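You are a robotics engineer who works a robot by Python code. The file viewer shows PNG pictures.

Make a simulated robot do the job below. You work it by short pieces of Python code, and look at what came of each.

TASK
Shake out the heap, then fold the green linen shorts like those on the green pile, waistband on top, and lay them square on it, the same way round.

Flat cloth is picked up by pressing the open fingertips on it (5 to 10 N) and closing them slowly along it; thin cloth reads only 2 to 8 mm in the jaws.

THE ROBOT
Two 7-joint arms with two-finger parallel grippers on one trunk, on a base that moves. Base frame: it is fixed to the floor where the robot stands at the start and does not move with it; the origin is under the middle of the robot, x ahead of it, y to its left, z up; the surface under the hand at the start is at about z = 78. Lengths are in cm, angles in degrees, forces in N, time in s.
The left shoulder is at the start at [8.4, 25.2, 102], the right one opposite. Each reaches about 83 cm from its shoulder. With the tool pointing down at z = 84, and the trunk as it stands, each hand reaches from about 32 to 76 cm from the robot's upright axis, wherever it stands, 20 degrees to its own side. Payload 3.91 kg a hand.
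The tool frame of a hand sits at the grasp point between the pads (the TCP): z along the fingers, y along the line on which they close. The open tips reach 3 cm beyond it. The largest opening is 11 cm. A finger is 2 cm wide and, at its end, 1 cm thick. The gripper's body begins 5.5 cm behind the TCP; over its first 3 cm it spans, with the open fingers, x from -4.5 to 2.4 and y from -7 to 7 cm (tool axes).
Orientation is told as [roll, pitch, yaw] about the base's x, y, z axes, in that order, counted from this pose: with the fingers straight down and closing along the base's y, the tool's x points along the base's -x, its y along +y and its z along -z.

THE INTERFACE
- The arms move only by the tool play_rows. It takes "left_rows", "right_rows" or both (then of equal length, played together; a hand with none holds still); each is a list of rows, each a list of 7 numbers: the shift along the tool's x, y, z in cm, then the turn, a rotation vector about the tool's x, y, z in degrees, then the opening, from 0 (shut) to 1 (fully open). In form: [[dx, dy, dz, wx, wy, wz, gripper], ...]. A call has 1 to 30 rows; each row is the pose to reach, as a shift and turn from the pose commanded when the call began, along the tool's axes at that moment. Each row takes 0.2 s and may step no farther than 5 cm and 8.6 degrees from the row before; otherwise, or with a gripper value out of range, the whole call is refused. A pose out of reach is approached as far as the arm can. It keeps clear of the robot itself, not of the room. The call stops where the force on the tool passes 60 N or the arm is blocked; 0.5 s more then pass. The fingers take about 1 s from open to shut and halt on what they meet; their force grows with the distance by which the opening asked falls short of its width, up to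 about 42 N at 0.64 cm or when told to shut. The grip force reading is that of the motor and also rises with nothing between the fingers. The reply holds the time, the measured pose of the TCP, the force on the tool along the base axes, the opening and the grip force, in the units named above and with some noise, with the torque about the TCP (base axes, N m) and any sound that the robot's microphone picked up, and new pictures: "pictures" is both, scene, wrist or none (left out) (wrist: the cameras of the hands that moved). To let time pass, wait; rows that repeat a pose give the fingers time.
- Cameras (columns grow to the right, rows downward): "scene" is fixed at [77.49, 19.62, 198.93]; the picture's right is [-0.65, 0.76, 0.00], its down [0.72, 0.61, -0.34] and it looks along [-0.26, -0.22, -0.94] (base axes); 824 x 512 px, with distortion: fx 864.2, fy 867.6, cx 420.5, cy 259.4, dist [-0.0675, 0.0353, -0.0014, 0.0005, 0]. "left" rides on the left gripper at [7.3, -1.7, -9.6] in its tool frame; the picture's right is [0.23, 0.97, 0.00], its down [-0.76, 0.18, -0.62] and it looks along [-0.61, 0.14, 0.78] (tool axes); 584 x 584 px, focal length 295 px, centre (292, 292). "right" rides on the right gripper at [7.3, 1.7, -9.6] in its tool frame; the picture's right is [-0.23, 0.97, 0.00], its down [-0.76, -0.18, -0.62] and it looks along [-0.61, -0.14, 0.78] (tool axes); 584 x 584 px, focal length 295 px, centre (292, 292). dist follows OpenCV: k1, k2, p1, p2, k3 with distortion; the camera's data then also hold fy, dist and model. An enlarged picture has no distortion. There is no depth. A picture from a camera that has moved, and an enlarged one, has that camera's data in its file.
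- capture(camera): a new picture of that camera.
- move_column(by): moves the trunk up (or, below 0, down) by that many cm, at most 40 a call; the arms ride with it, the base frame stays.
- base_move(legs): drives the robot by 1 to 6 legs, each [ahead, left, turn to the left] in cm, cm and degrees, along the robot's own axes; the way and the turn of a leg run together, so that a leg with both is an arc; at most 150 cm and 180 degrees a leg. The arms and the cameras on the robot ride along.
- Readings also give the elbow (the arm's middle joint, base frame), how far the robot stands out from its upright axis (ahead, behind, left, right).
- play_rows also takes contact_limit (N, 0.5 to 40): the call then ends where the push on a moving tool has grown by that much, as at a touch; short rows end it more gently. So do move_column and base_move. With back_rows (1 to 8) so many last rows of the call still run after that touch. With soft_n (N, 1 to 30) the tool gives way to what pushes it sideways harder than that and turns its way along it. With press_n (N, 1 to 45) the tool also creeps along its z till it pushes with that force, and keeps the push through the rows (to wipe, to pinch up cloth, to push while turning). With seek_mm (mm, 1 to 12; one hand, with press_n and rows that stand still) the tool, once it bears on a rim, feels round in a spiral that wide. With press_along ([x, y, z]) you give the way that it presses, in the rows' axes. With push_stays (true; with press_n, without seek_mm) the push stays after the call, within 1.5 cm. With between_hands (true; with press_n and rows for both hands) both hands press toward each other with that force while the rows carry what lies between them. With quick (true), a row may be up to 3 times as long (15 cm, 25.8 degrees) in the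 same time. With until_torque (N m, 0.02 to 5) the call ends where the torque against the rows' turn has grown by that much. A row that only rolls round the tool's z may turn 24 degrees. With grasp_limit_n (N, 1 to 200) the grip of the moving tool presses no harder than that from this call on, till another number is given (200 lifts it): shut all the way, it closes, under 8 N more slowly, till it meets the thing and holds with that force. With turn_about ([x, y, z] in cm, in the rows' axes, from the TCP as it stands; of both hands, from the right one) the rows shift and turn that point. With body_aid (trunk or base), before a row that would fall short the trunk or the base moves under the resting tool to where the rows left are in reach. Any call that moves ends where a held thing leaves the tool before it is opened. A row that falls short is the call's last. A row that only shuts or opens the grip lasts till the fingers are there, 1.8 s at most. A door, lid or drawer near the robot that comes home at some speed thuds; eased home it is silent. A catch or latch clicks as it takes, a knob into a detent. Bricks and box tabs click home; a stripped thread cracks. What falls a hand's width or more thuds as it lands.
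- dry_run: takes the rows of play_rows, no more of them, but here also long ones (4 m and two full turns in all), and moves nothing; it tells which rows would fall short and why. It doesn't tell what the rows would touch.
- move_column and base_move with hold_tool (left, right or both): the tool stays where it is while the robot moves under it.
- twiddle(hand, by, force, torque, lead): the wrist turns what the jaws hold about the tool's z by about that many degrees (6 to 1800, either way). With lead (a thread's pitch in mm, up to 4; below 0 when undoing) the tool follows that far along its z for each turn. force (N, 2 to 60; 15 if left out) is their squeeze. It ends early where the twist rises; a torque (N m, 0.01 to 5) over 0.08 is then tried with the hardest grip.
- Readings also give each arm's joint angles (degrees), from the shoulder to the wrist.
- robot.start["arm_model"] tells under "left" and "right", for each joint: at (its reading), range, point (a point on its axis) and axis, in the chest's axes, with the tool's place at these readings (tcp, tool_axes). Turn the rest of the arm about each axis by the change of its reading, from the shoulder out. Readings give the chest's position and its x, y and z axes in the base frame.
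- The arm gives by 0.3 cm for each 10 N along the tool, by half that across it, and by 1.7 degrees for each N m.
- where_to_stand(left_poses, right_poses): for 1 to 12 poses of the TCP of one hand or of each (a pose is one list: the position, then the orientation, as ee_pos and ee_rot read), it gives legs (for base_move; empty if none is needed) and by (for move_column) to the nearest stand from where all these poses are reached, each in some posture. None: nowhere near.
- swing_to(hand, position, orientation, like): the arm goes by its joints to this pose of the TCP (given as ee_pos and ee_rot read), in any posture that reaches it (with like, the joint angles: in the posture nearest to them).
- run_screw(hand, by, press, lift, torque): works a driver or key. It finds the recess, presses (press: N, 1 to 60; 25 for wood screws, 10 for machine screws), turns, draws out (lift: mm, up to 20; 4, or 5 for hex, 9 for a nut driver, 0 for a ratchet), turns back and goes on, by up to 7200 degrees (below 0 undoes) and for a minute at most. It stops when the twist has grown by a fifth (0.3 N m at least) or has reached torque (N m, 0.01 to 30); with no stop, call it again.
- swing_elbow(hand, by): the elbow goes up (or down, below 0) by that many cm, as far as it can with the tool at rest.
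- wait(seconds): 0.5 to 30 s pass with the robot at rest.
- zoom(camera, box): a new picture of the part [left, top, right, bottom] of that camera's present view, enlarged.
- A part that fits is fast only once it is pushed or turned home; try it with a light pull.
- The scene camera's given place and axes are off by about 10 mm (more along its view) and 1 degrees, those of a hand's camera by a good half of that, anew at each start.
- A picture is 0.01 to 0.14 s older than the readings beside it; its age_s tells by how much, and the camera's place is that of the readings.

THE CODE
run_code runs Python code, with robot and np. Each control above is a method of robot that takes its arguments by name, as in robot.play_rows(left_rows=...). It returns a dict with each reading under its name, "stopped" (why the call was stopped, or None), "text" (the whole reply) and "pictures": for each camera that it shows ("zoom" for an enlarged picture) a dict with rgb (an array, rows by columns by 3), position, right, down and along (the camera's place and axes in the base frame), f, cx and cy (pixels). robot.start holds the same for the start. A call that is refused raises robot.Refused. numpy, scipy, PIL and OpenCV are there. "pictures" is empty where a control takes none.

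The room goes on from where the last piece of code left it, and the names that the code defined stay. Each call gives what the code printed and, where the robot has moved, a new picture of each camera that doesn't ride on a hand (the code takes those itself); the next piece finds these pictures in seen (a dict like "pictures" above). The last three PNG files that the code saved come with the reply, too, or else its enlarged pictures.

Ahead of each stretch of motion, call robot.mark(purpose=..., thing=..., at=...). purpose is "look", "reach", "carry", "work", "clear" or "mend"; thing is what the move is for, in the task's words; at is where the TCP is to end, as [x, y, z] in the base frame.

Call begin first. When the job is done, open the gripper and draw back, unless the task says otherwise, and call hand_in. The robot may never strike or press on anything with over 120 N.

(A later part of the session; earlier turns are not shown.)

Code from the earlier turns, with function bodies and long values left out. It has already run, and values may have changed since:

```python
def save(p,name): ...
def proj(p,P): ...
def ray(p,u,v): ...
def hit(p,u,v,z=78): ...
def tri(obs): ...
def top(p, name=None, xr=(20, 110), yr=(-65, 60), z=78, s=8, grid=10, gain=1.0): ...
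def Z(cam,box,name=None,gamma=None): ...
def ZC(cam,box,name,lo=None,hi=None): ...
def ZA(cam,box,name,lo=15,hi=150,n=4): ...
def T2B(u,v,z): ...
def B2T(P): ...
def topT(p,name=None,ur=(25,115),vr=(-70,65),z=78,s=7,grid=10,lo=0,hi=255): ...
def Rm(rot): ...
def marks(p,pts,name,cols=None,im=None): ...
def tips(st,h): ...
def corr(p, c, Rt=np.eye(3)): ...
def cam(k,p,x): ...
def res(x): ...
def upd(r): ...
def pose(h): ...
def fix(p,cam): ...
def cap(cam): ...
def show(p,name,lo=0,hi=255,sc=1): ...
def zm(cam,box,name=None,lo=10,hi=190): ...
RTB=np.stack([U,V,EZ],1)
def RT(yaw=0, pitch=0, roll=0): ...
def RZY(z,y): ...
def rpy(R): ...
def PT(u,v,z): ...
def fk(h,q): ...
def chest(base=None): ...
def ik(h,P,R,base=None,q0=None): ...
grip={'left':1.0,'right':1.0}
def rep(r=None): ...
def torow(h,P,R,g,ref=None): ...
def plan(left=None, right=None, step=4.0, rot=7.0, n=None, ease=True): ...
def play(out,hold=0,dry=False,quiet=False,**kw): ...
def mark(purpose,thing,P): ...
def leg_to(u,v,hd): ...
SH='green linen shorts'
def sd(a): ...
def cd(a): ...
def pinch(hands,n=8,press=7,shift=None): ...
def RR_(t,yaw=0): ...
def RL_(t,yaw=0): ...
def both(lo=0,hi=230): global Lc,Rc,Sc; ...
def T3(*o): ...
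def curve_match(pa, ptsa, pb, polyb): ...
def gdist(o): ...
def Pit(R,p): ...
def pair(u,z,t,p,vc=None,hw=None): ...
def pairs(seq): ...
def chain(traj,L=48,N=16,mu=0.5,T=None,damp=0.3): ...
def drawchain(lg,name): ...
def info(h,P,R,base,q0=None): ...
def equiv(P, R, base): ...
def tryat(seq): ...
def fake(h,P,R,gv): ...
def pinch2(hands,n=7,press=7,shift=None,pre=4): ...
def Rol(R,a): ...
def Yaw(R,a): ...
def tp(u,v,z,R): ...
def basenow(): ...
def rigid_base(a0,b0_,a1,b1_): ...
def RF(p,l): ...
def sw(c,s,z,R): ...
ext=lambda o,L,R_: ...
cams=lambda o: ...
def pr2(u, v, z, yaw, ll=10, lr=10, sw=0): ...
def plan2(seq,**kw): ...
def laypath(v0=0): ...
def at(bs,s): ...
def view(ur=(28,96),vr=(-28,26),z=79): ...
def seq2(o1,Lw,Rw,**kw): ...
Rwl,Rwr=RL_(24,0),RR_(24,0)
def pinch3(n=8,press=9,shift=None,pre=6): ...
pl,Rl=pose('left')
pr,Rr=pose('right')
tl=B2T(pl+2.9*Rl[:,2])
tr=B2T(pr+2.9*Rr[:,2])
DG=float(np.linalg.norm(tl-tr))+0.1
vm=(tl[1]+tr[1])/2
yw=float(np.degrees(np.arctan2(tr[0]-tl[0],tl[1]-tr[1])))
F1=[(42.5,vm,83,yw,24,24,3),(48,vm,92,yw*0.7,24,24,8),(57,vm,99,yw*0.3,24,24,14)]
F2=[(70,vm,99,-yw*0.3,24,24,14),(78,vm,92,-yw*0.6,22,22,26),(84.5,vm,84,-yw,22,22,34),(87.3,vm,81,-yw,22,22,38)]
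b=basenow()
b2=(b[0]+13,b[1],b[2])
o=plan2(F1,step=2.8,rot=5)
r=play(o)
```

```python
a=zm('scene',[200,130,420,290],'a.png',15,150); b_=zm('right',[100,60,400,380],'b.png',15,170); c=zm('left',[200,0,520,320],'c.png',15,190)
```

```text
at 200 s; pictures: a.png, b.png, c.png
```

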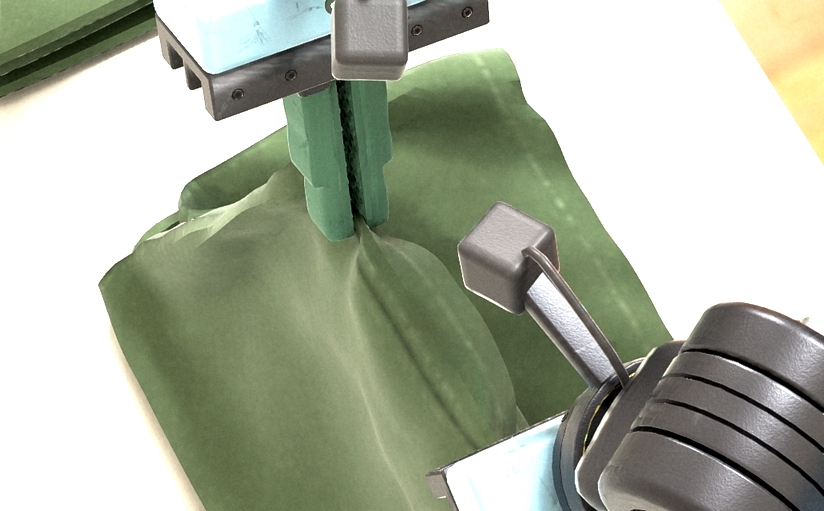

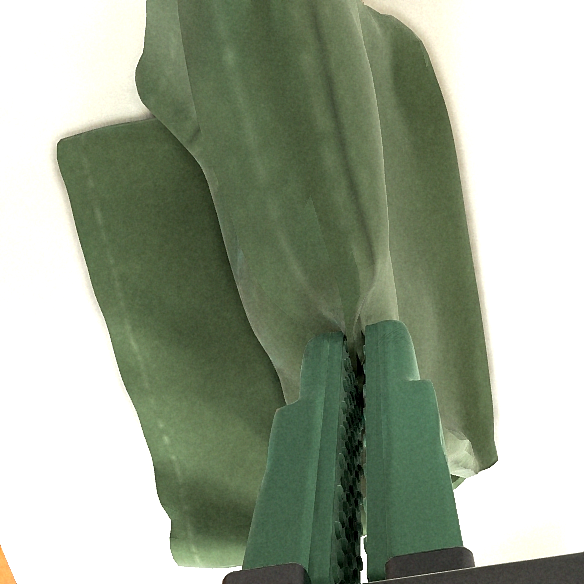

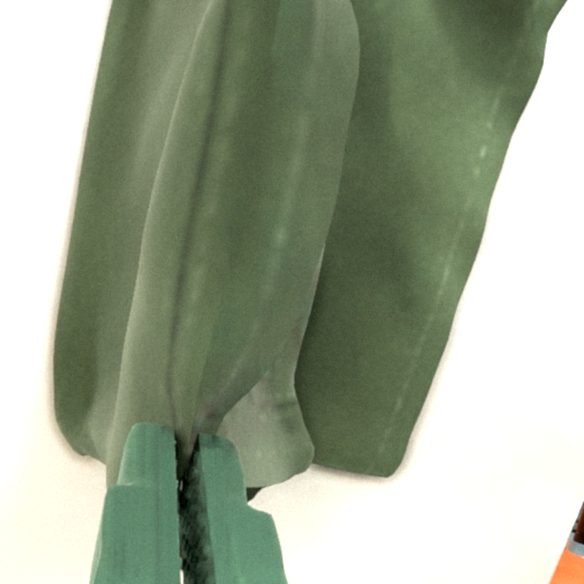

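```python
b=basenow()
r=upd(robot.base_move(legs=[leg_to(b[0]+13,b[1],b[2])])); rep(r); view()
```

```text
left T [ 69.3   14.74 101.05] z [ 0.22 -0.4  -0.89] y [-0.97 -0.01 -0.24] F [-1.2 -0.2 -0.4] w 0.47 gf 41.9 q [112.  38. -78.  99. -92.  73. -32.]
right T [ 69.46   0.1  101.04] z [ 0.22  0.4  -0.89] y [0.97 0.01 0.24] F [-0.7  0.5 -1.4] w 0.4 gf 41.8 q [110.  27. -75.  95. -98.  76. -26.]
base [13.55  3.36] 0.6 chest [ 17.98   3.08 115.15] t 202.3
at 202 s; pictures: scene, w.png, t.png
```

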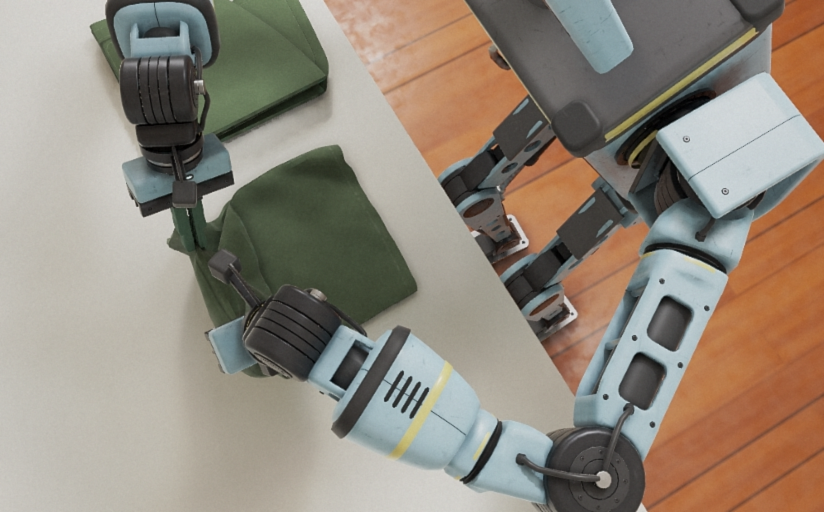

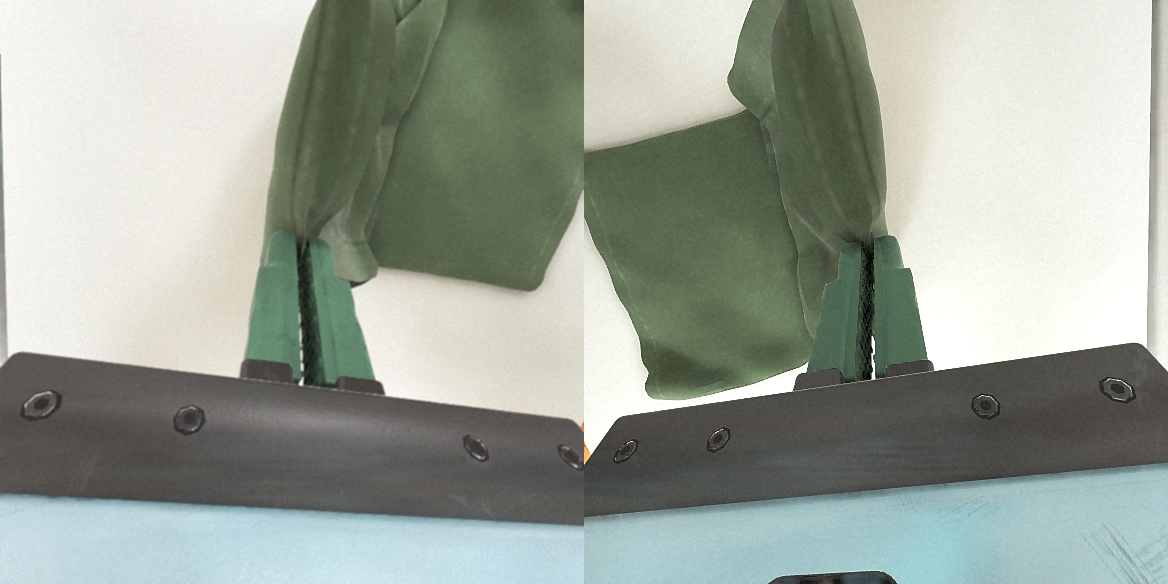

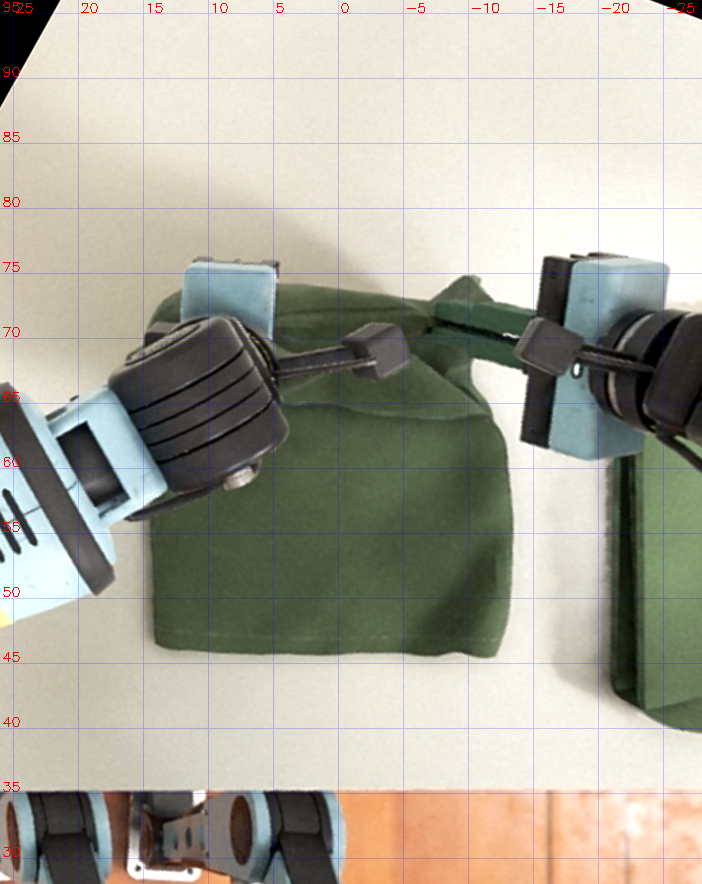

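```python
F2=[(77,vm,94,-0.8,23,23,24),(84.5,vm,85.5,-1.5,22,22,33),(89,vm,81.3,-2,22,22,38)]
o=plan2(F2,step=2.8,rot=5); r=play(o,dry=True)
if 'every row' in r['text']:
    r=play(o); view(ur=(36,100))
```

```text
11 rows; every row is in reach
left T [87.66 14.98 83.4 ] z [ 0.56 -0.39 -0.73] y [-0.79  0.03 -0.62] F [-2.2 -0.1 -0.4] w 0.43 gf 42.0 q [  95.   18.  -80.   52. -105.   38.  -69.]
right T [87.14  0.56 83.4 ] z [ 0.58  0.35 -0.73] y [ 0.79 -0.03  0.61] F [-0.8  0.2 -0.7] w 0.4 gf 42.4 q [  96.    9.  -82.   49. -120.   39.  -48.]
base [13.58  3.36] 0.6 chest [ 18.02   3.07 115.17] t 206.2
at 206 s; pictures: scene, w.png, t.png
```

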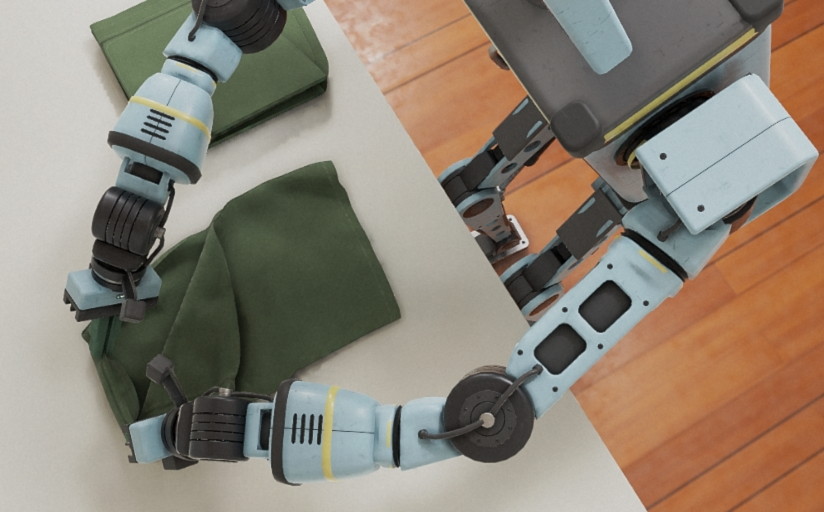

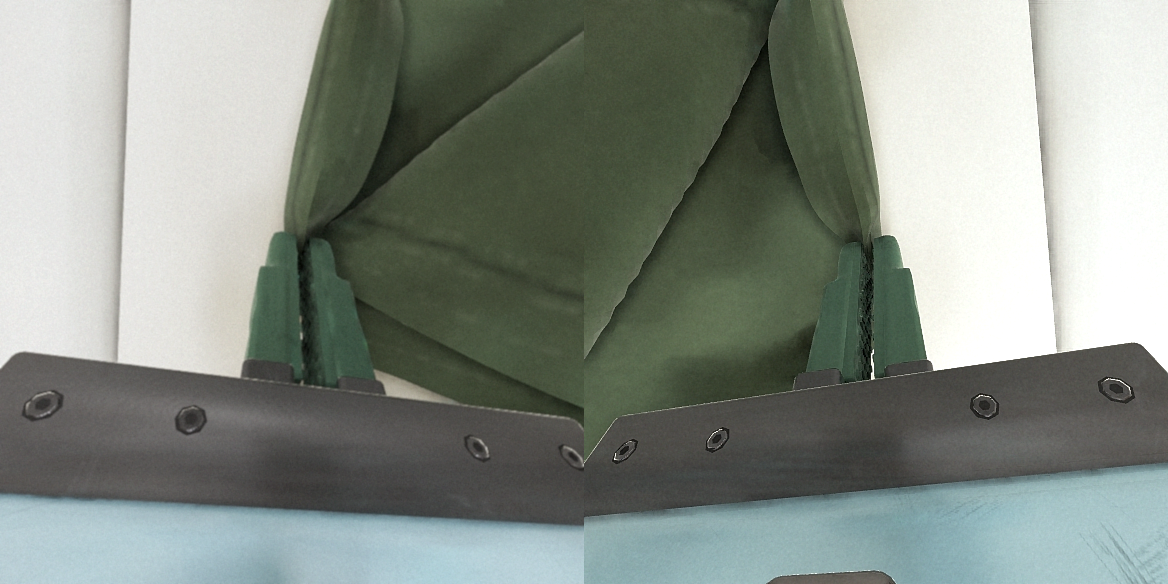

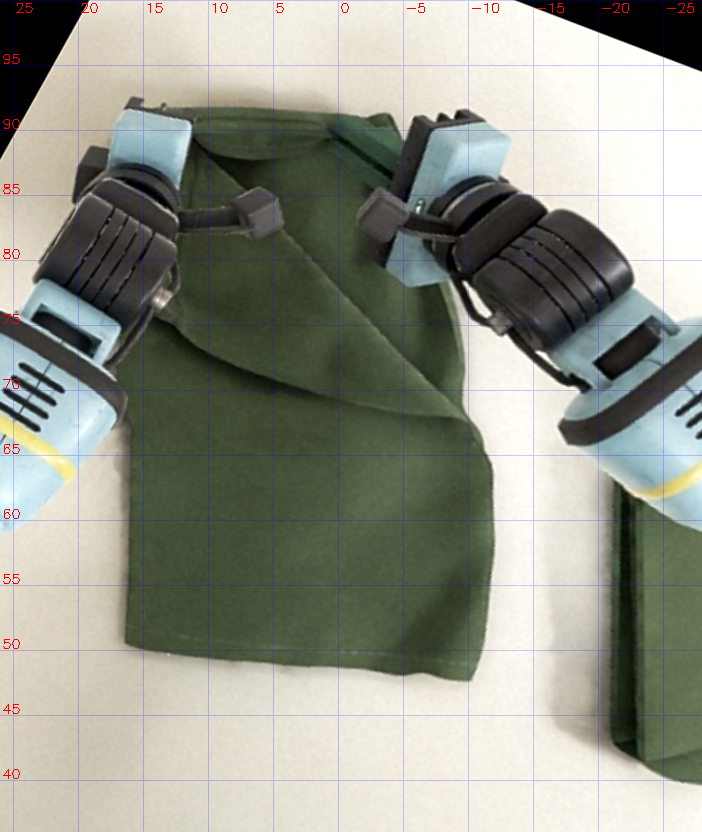

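```python
pl,Rl=pose('left');pr,Rr=pose('right')
def rel(p,R,side): return [(p+PT(0,0,0),R,0.12),(p+PT(0.2,0,0.2),R,0.24),(p+PT(1.3,0,0.4),R,0.24),(p+PT(2.6,0,1.2),Pit(R,2),0.24),(p+PT(3.0,side*0.5,3.5),Pit(R,3),0.24)]
o1={'left':rel(pl,Rl,1),'right':rel(pr,Rr,-1)}
o=seq2(o1,[(pl+PT(0,3,9),Rl,0.3),(*tp(76,27,92,RL_(20,0)),0.4)],[(pr+PT(0,-3,9),Rr,0.3),(*tp(76,-14,93,Pit(RR_(15,0),10)),0.4)],step=3.3)
r=play(o,dry=True)
if 'every row' in r['text']:
    mark('mend',SH,o['left'][-1][0]); r=play(o); view(ur=(40,100),vr=(-24,30))
```

```text
14 rows; every row is in reach
left T [75.99 28.05 94.72] z [ 0.   -0.34 -0.94] y [-1.  0. -0.] F [-1.  -0.   0.1] w 4.43 gf 0.0 q [109.  37. -79.  67. -81.  84. -62.]
right T [ 75.51 -14.83  95.75] z [ 0.17  0.26 -0.95] y [0.98 0.   0.18] F [-0.4  0.5 -1.3] w 4.31 gf 0.1 q [108.  36. -78.  82. -94.  78. -47.]
base [13.58  3.36] 0.6 chest [ 18.03   3.06 115.14] t 214.3
at 214 s; pictures: scene, w.png, t.png
```

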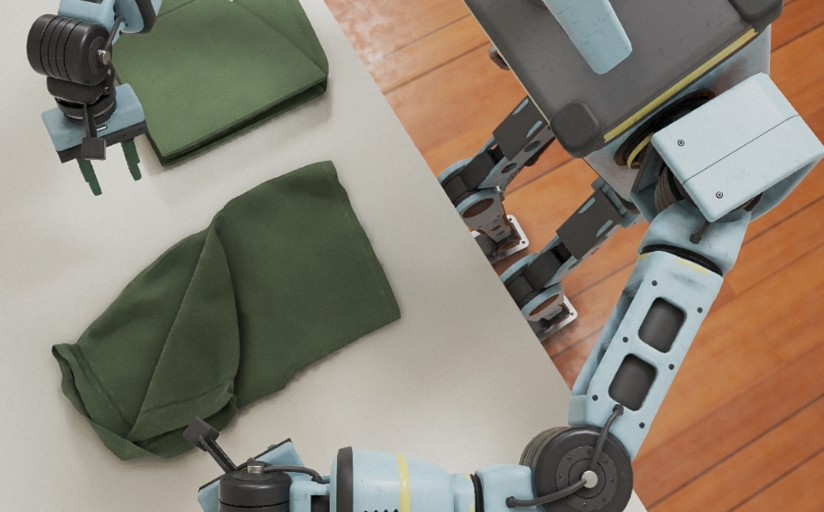

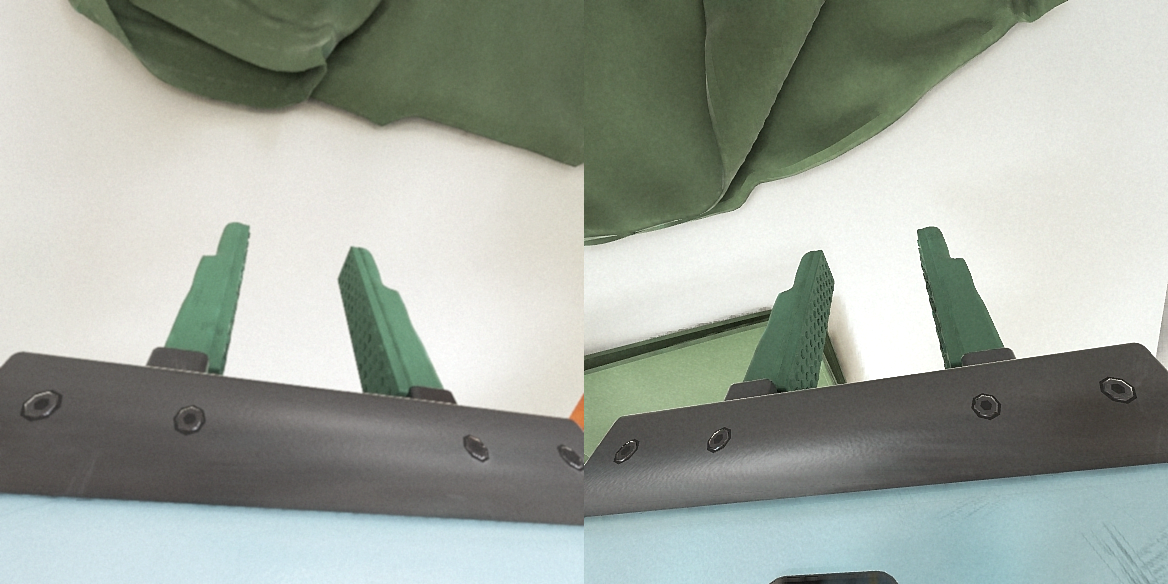

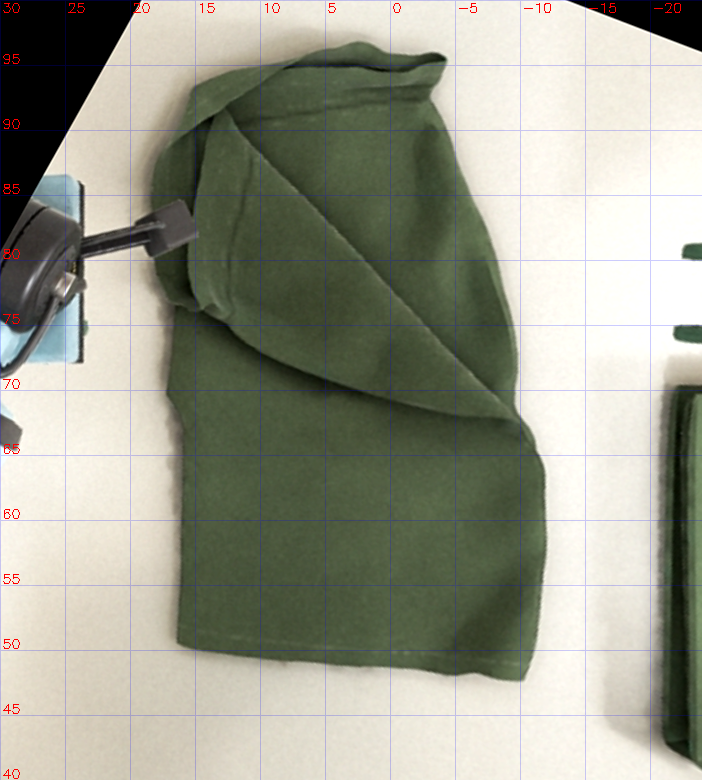

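```python
sa=zm('scene',[105,355,275,470],'a.png',15,150); la=zm('left',[220,0,400,140],'b.png',15,170); sb=zm('scene',[40,325,200,470],'c.png',15,150)
```

```text
at 214 s; pictures: a.png, b.png, c.png
```

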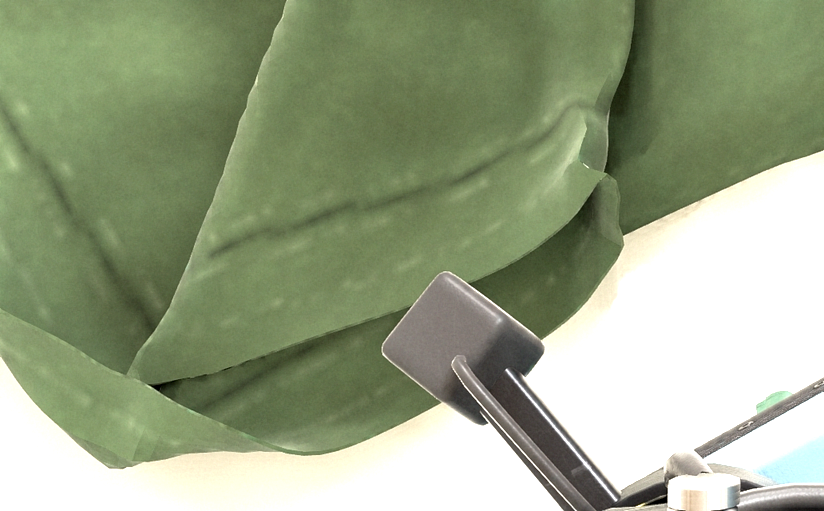

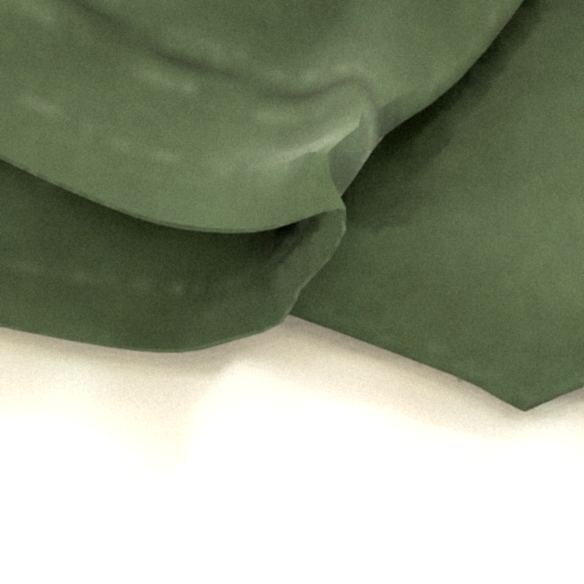

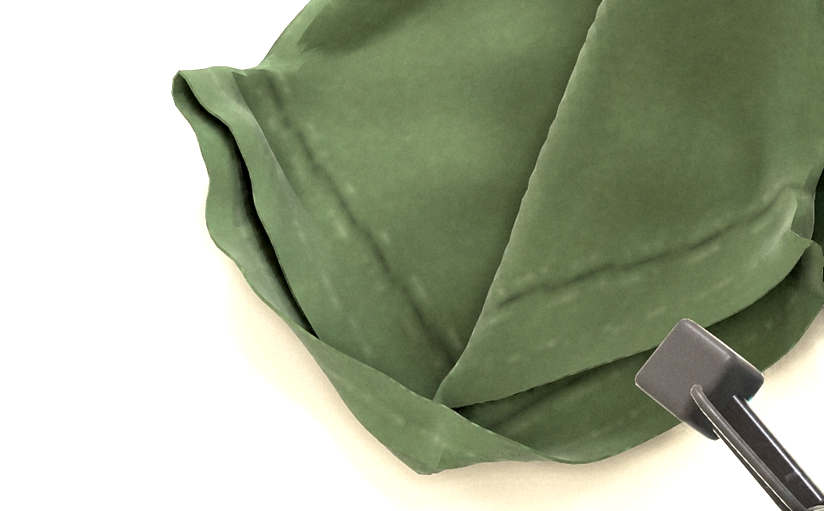

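```python
print('corner',T3((sa,604,174),(la,342,207)))
print('crease',T3((sa,584,160),(la,328,152)))
print('seam end',T3((sa,592,108),(la,366,96)))
print('lower lip',T3((sa,622,243),(la,288,315)))
print('crotch',T3((Sc,284,390),(la,525,410)))
print('side seam'); curve_match(sa,[(612,100),(630,40),(633,5)],la,[(380,135),(440,95),(490,45),(520,0),(560,-50)])
print('upper waist edge'); curve_match(sa,[(570,220),(530,252),(480,278)],la,[(335,210),(280,230),(200,228),(100,205),(0,160),(-100,100)])
print('lower waist edge'); curve_match(sa,[(600,280),(550,330)],la,[(288,320),(230,342),(160,350),(60,338),(0,327),(-100,300)])
```

```text
corner (array([75.69, 15.92, 82.95]), [0.37, 0.37])
crease (array([76.12, 14.92, 82.2 ]), [0.28, 0.28])
seam end (array([75.37, 12.99, 80.21]), [0.23, 0.23])
lower lip (array([76.23, 18.11, 83.26]), [0.29, 0.29])
crotch (array([69.71, 17.82, 79.57]), [0.17, 0.17])
side seam
(612, 100) [74.17 15.48 89.67] [0.0, 0.0]
(630, 40) [73.17 13.07 85.87] [0.01, 0.01]
(633, 5) [72.68 11.51 83.32] [0.15, 0.15]
upper waist edge
(570, 220) [78.68 13.12 70.03] [0.01, 0.01]
(530, 252) [79.89 14.34 73.69] [0.01, 0.01]
(480, 278) [81.72 14.16 73.14] [0.03, 0.03]
lower waist edge
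(600, 280) [ 70.68  34.17 151.3 ] [0.0, 0.0]
(550, 330) [ 73.17  31.11 136.65] [0.0, 0.0]
at 214 s; pictures: none, as the robot has not moved
```

```python
def RD(lean,pitch=0,yaw=44):
    # closing across the diagonal; lean>0 points the fingers to far right; pitch>0 along the diagonal to far left
    return RT(yaw,-pitch,-lean)
print(RTB.T@RD(40)[:,2],RTB.T@RD(0,20)[:,2])
B3=(18.5,5,-20)
keepR=pose('right')
r=tryat([(B3,pose('left'),keepR),(B3,tp(71.5,20.5,85,RD(42)),keepR),(B3,tp(77.5,14,81.5,RD(42)),keepR),(B3,tp(84,6.5,90,RD(30,10)),keepR),(B3,tp(92.5,-1,81,RD(12,18)),keepR),(B3,tp(95,-4,83,RD(14,20)),keepR)])
if 'every row' in r['text']:
    mark('mend',SH,tp(77.5,14,81.5,RD(42))[0])
    r=upd(robot.base_move(legs=[leg_to(*B3)],hold_tool='both')); rep(r)
    o=plan(left=[(*tp(71,21,86,RD(42)),0.42)],step=3); r=play(o); view(ur=(40,100),vr=(-24,30))
    c=proj(Lc,PT(76,15,81.5)); la=zm('left',[c[0]-110,c[1]-110,c[0]+110,c[1]+110],'a.png',15,170)
```

```text
[ 0.45 -0.46 -0.77] [ 0.25  0.24 -0.94]
30 rows; every row is in reach
left T [75.88 28.11 94.71] z [-0.   -0.35 -0.94] y [-1.  0.  0.] F [-0.6  0.3  0. ] w 4.43 gf 0.2 q [100.  80. -74. 105. -78.  76. -48.]
right T [ 75.48 -14.74  95.68] z [ 0.17  0.26 -0.95] y [0.98 0.01 0.17] F [-0.7  0.1 -0.7] w 4.31 gf 0.0 q [110.  10. -79.  67. -93.  80. -56.]
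base [18.2  4.8] -20.1 chest [ 22.55   3.11 115.1 ] t 218.1
left T [69.68 22.39 88.18] z [ 0.46 -0.48 -0.74] y [-0.52  0.53 -0.67] F [-1.3  0.9 -0.2] w 4.43 gf 0.1 q [  84.   91.  -84.  133. -133.   33.  -54.]
right T [ 75.5  -14.78  95.67] z [ 0.17  0.26 -0.95] y [0.98 0.01 0.17] F [-0.3 -0.1 -0.8] w 4.31 gf 0.1 q [110.  10. -79.  67. -93.  80. -56.]
base [18.21  4.8 ] -20.1 chest [ 22.56   3.08 115.1 ] t 220.5
at 221 s; pictures: scene, w.png, t.png, a.png
```

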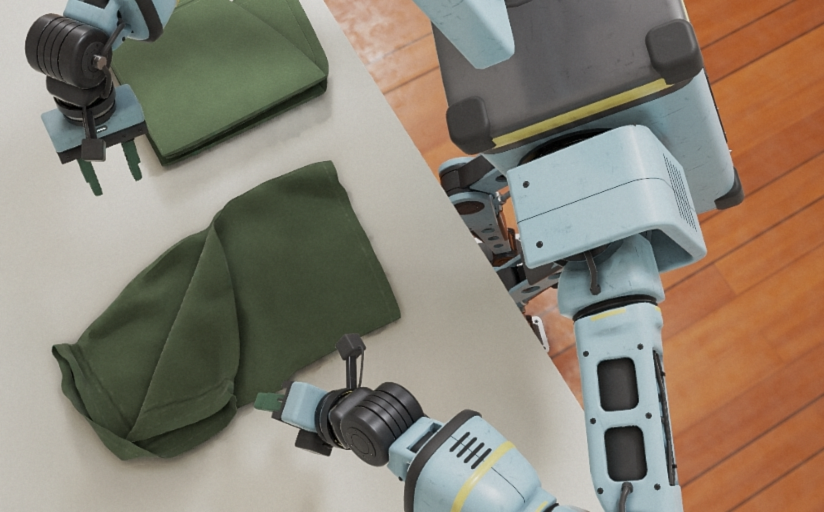

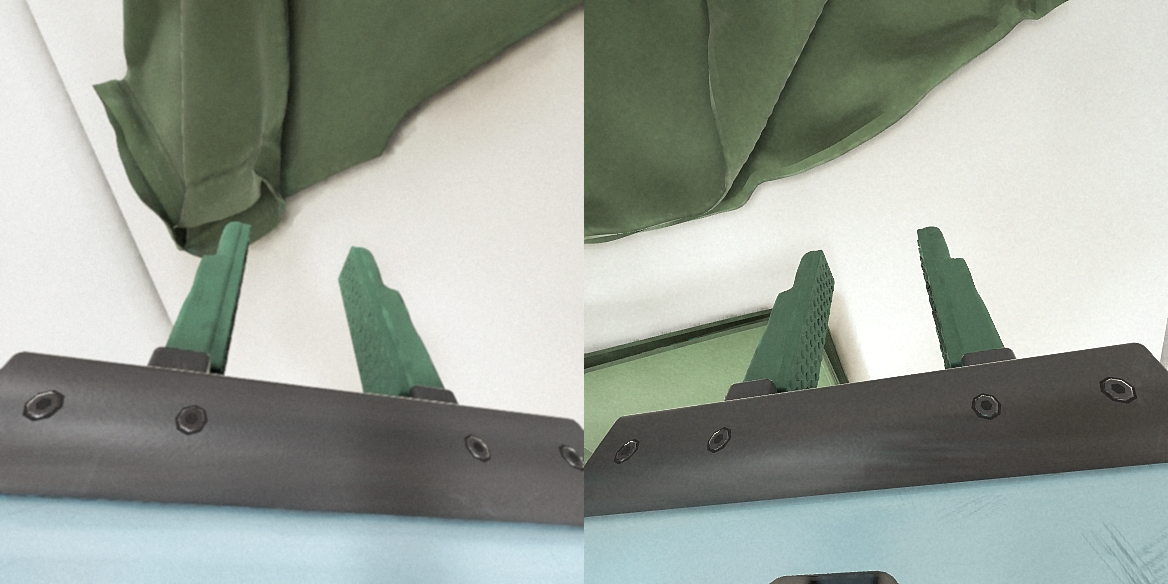

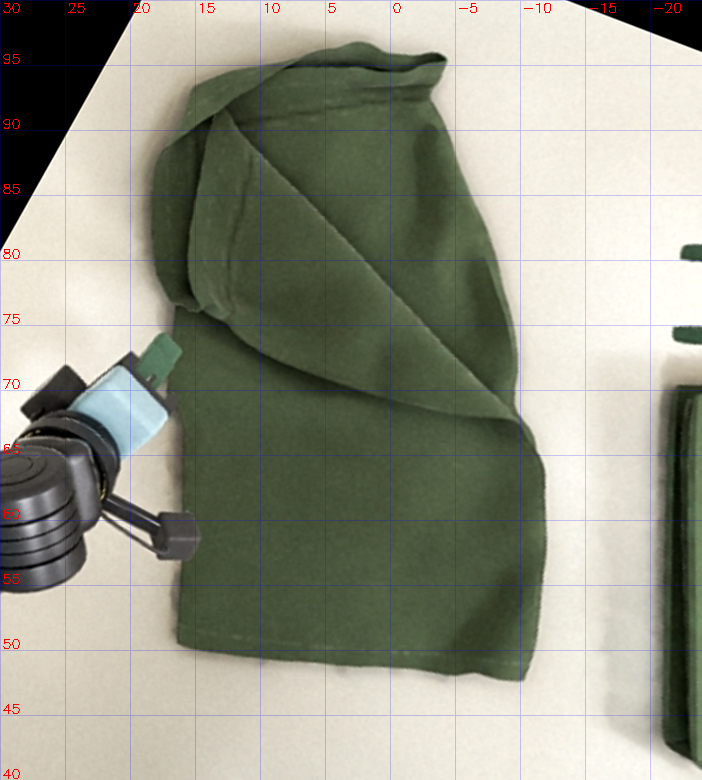

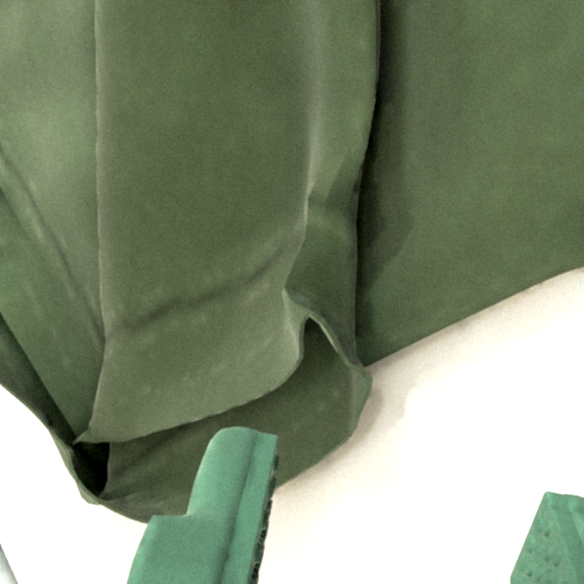

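```python
print('corner',T3((sa,604,174),(la,312,316)))
print('crease',T3((sa,584,160),(la,284,290)))
print('seam end',T3((sa,592,108),(la,305,232)))
print('lower lip',T3((sa,622,243),(la,372,378)))
print('crotch',T3((Sc,284,390),(Lc,382,155)))
print('B corner',T3((sb,178,73),(Lc,94,86)))
print('side seam'); curve_match(sa,[(607,150),(612,100),(630,40)],la,[(357,350),(357,260),(360,180),(375,120),(380,0)])
print('upper waist edge'); curve_match(sa,[(570,220),(530,252),(480,278)],la,[(303,330),(300,360),(280,385),(230,408),(150,432),(100,442)])
```

```text
corner (array([76.06, 15.37, 81.15]), [0.24, 0.24])
crease (array([76.38, 14.62, 81.41]), [0.12, 0.12])
seam end (array([75.56, 13.31, 80.77]), [0.34, 0.34])
lower lip (array([76.65, 17.09, 79.21]), [0.22, 0.22])
crotch (array([69.79, 17.11, 76.73]), [0.13, 0.13])
B corner (array([95.  , -3.5 , 80.73]), [0.05, 0.05])
side seam
(607, 150) [75.84 13.86 78.65] [0.02, 0.02]
(612, 100) [75.   12.42 78.46] [0.01, 0.01]
(630, 40) [73.67 10.95 78.41] [0.02, 0.02]
upper waist edge
(570, 220) [77.67 15.65 80.18] [0.0, 0.0]
(530, 252) [78.75 16.9  84.08] [0.0, 0.0]
(480, 278) [80.58 16.45 82.44] [0.0, 0.0]
at 221 s; pictures: none, as the robot has not moved
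```

```python
Rk=RD(25,0,73); gk=tp(76.7,14.7,80.3,Rk)
o=plan(left=[(gk[0]-4*Rk[:,2]+PT(-0.3,0.3,0),Rk,0.42),(*gk,0.42)],step=2.2); r=play(o,dry=True)
if 'every row' in r['text']:
    mark('mend',SH,gk[0]); r=play(o); both(); la=zm('left',[180,130,420,370],'a.png',15,170)
```

```text
8 rows; every row is in reach
left T [75.52 15.05 82.89] z [ 0.41 -0.12 -0.91] y [-0.86  0.27 -0.42] F [-0.8  0.4 -0.3] w 4.43 gf 0.0 q [  89.   60.  -83.  117. -133.   70.  -24.]
right T [ 75.49 -14.77  95.68] z [ 0.17  0.26 -0.95] y [0.98 0.01 0.17] F [-0.5 -0.2 -0.7] w 4.31 gf 0.3 q [110.  10. -79.  67. -93.  80. -56.]
base [18.21  4.8 ] -20.1 chest [ 22.56   3.07 115.11] t 222.5
at 223 s; pictures: scene, w.png, a.png
```

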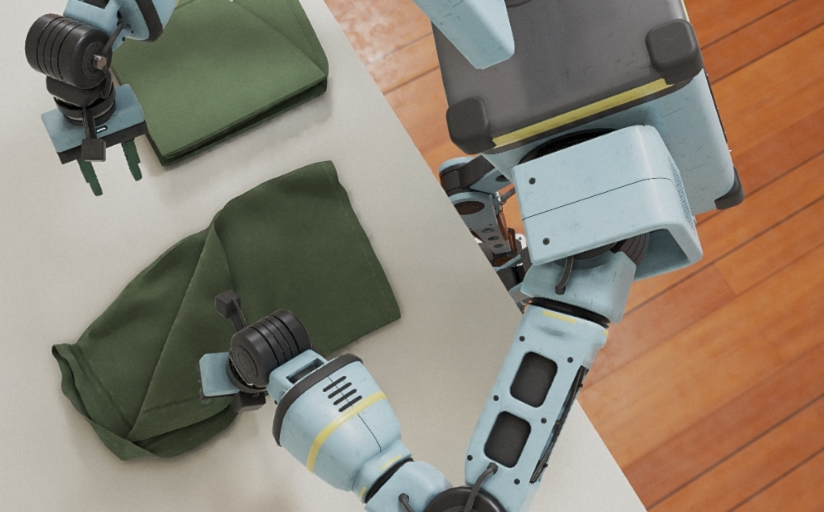

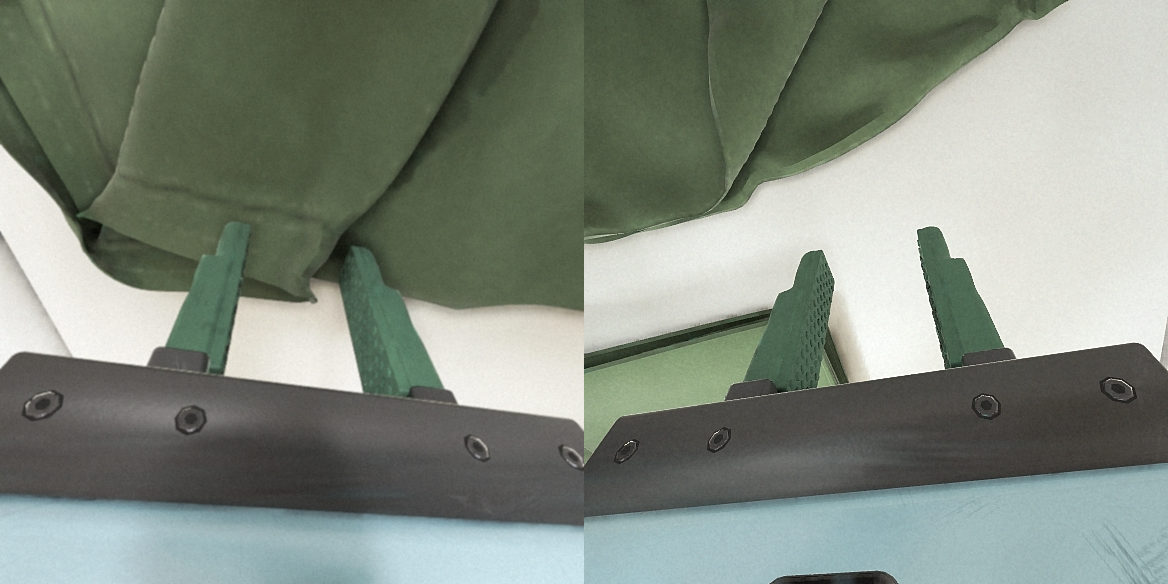

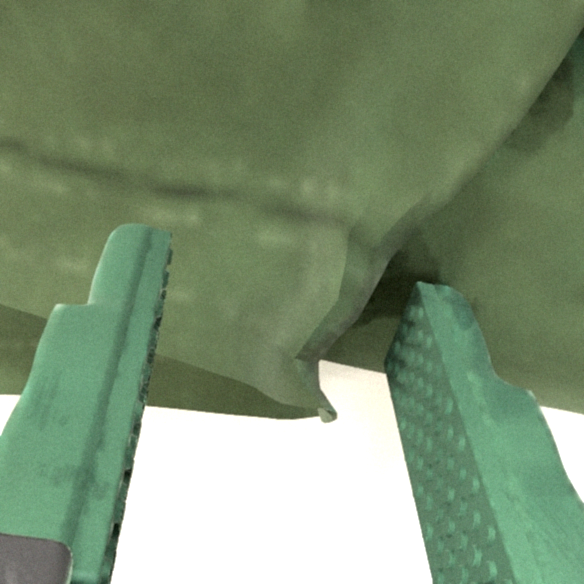

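```python
p,R=pose('left'); n=7
o={'left':[(p+PT(0,-0.15,-0.8)*(i+1)/n,R,0.42*(1-(i+1)/n)) for i in range(n)]}
r=play(o,hold=3); both(); la=zm('left',[180,130,420,370],'a.png',15,170)
p,R=pose('left')
o=plan(left=[(p+PT(1.2,-1.2,3.5),R,0)],step=1.2); r=play(o); view(ur=(40,100),vr=(-24,30))
```

```text
left T [75.52 14.91 82.15] z [ 0.41 -0.12 -0.9 ] y [-0.86  0.27 -0.43] F [-1.   0.5 -0.3] w 0.37 gf 7.2 q [  88.   60.  -83.  116. -134.   69.  -24.]
right T [ 75.49 -14.77  95.67] z [ 0.17  0.26 -0.95] y [0.98 0.01 0.17] F [-0.2 -0.2 -0.7] w 4.31 gf 0.1 q [110.  10. -79.  67. -93.  80. -56.]
base [18.21  4.8 ] -20.1 chest [ 22.56   3.08 115.11] t 224.6
left T [76.75 13.66 85.62] z [ 0.41 -0.12 -0.9 ] y [-0.86  0.27 -0.43] F [-0.8  0.2 -0.3] w 0.37 gf 7.5 q [  92.   58.  -81.  116. -129.   73.  -26.]
right T [ 75.5  -14.78  95.67] z [ 0.17  0.26 -0.95] y [0.98 0.01 0.17] F [-0.4 -0.  -0.5] w 4.31 gf 0.1 q [110.  10. -79.  67. -93.  80. -56.]
base [18.21  4.8 ] -20.1 chest [ 22.56   3.07 115.11] t 225.9
at 226 s; pictures: scene, a.png, w.png, t.png
```

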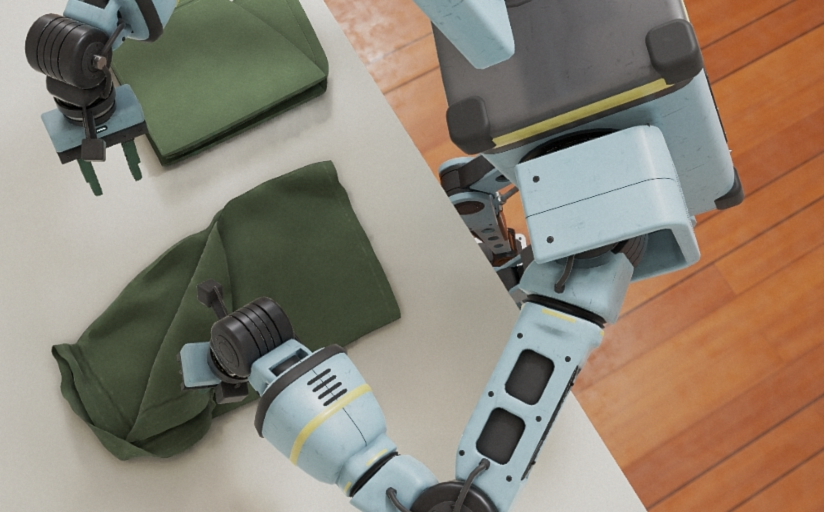

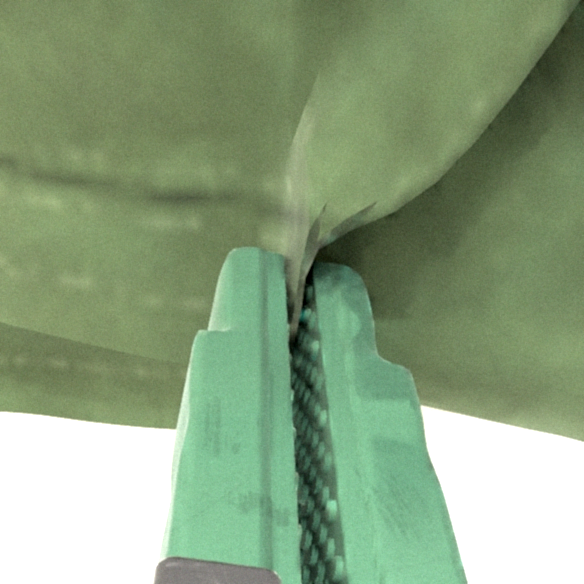

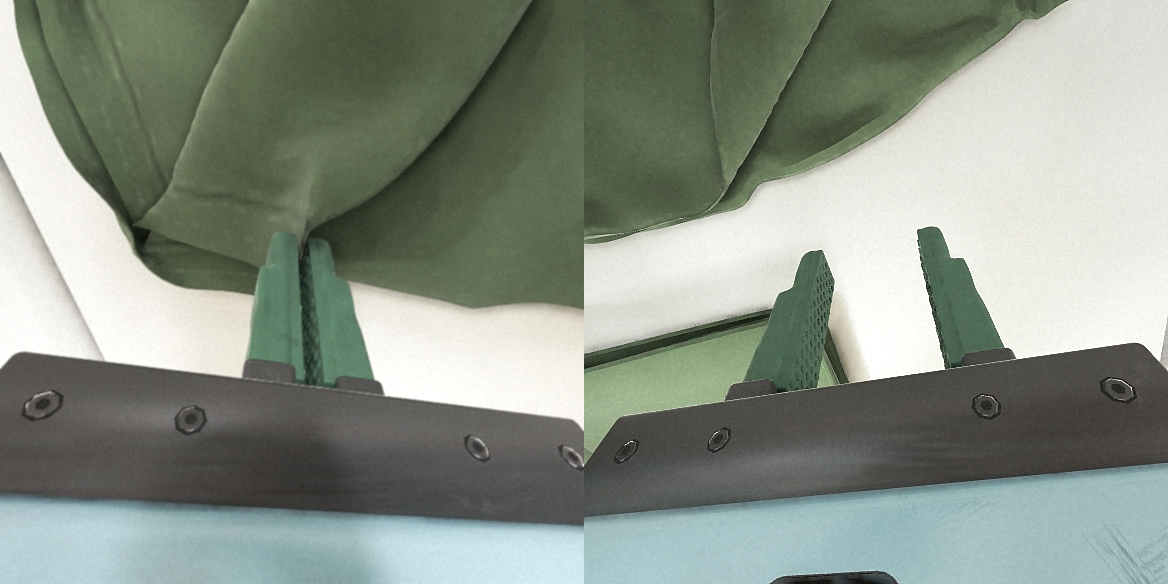

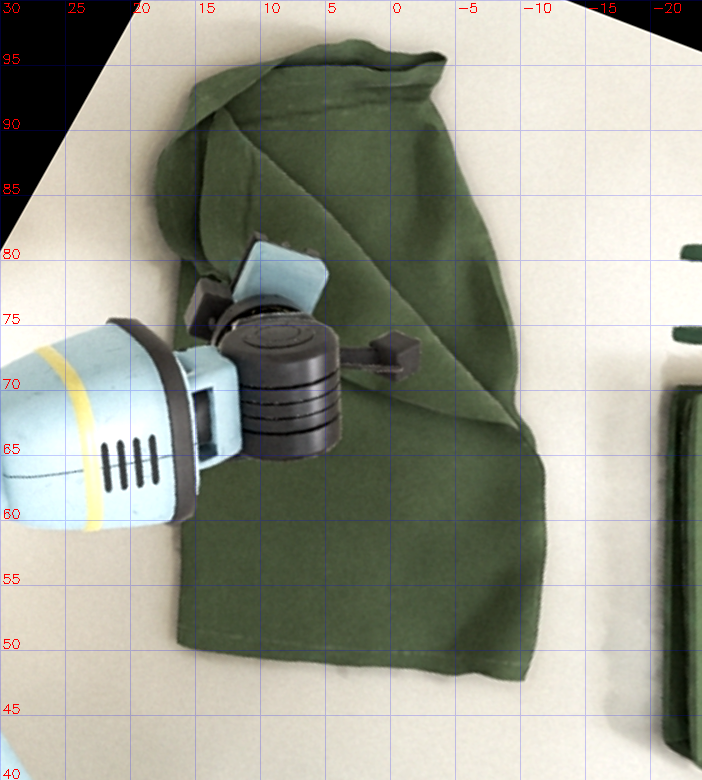

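```python
W=[(*tp(80.5,10.3,87.5,RD(24,4,60)),0),(*tp(85,6,89.5,RD(20,10,44)),0),(*tp(90,1.3,86.5,RD(12,18,28)),0),(*tp(93.6,-1.7,81.8,RD(4,24,15)),0)]
o=plan(left=W,step=2.4,rot=6); r=play(o,dry=True)
if 'every row' in r['text']:
    mark('mend',SH,W[-1][0]); r=play(o); view(ur=(40,100),vr=(-24,30))
```

```text
13 rows; every row is in reach
left T [92.44 -1.75 84.35] z [ 0.41  0.04 -0.91] y [-0.24  0.97 -0.06] F [-1.5  0.3 -0.9] w 0.37 gf 8.0 q [ 104.   15.  -91.   50. -119.   69. -104.]
right T [ 75.49 -14.76  95.69] z [ 0.17  0.26 -0.95] y [0.98 0.01 0.17] F [-0.3 -0.2 -0.7] w 4.31 gf 0.0 q [110.  10. -79.  67. -93.  80. -56.]
base [18.21  4.8 ] -20.1 chest [ 22.56   3.08 115.09] t 231.9
at 232 s; pictures: scene, w.png, t.png
```

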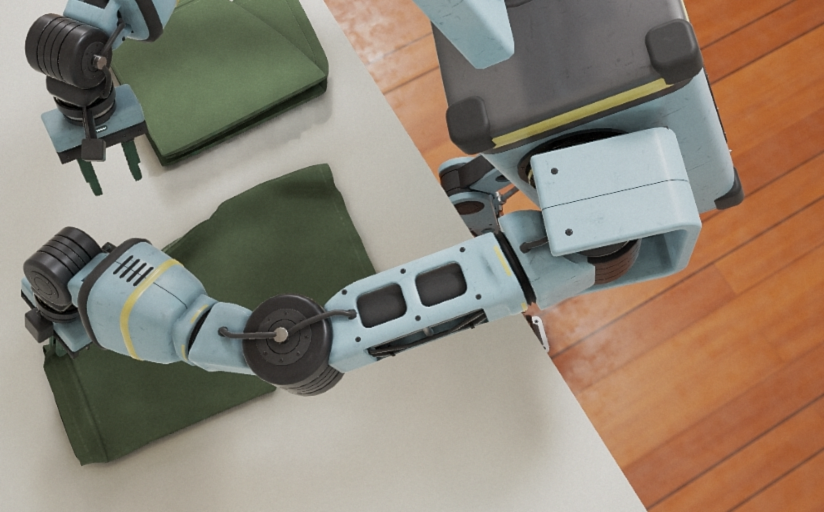

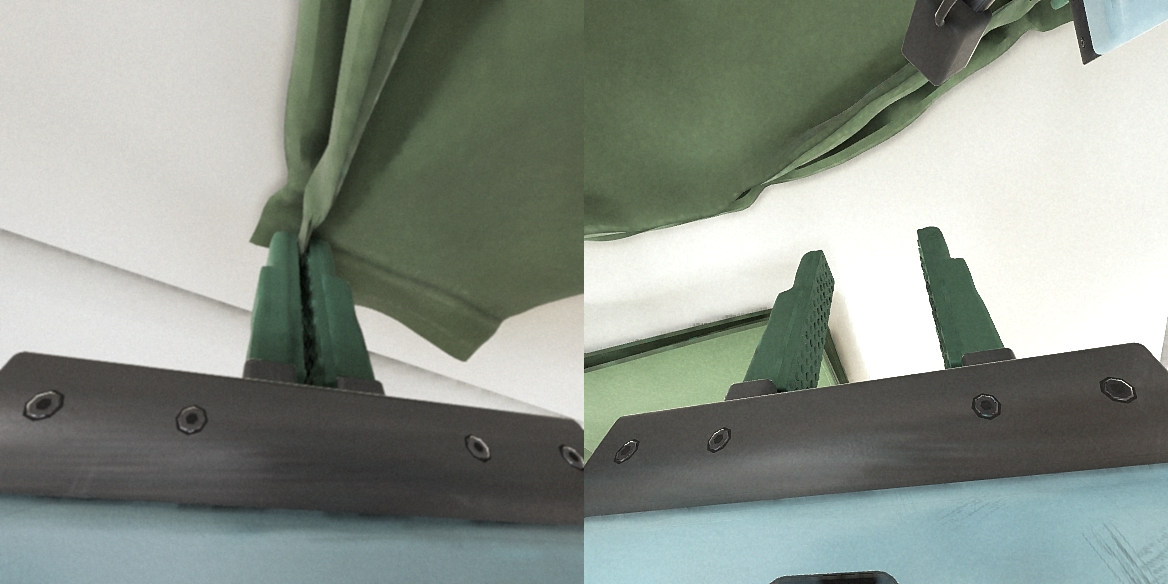

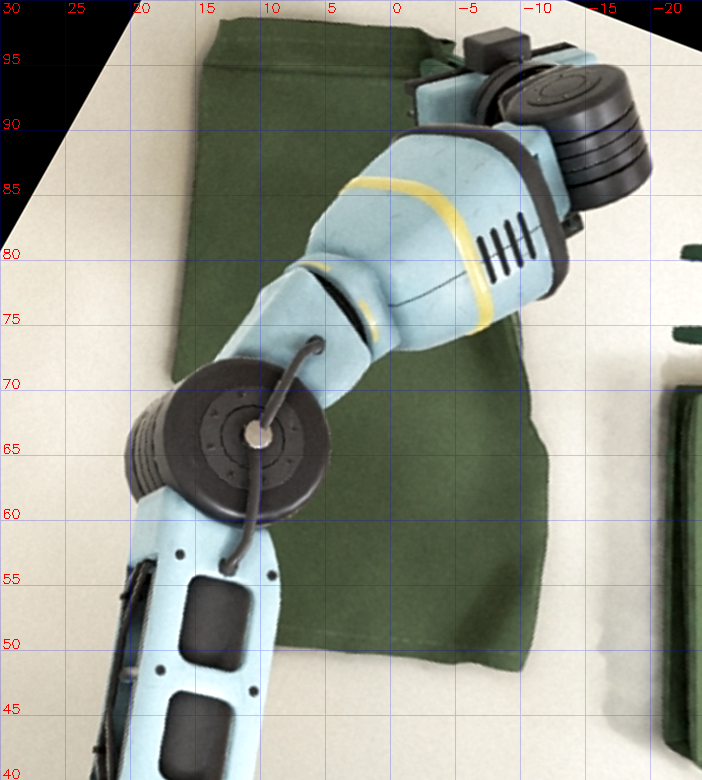

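```python
p,R=pose('left')
o1={'left':[(p+PT(0.4,0,-0.6),R,0),(p+PT(0.6,-0.2,-1.0),R,0.0),(p+PT(0.6,-0.3,-1.0),R,0.14),(p+PT(0.6,-0.5,-0.9),R,0.22),(p+PT(0.7,-1.8,-0.7),R,0.22),(p+PT(0.8,-3.2,0),R,0.22),(p+PT(0.6,-3.9,2.2),R,0.22)]}
o=seq2(o1,[(p+PT(-3,-1,8),R,0.3),(*tp(76,24,92,RL_(14,-6)),0.52)],None,step=3.6)
r=play(o,dry=True)
if 'every row' in r['text']:
    mark('clear',SH,o['left'][-1][0]); r=play(o); view(ur=(42,102),vr=(-24,30))
```

```text
22 rows; every row is in reach
left T [76.14 24.69 94.89] z [-0.02 -0.24 -0.97] y [-0.99  0.11 -0.01] F [-0.7  0.3 -0.3] w 5.7 gf 0.0 q [ 99.  73. -71. 105. -84.  84. -45.]
right T [ 75.5  -14.79  95.66] z [ 0.17  0.26 -0.95] y [0.98 0.01 0.17] F [-0.1 -0.  -0.9] w 4.31 gf 0.2 q [110.  10. -79.  67. -93.  80. -56.]
base [18.21  4.8 ] -20.1 chest [ 22.57   3.07 115.09] t 236.8
at 237 s; pictures: scene, w.png, t.png
```

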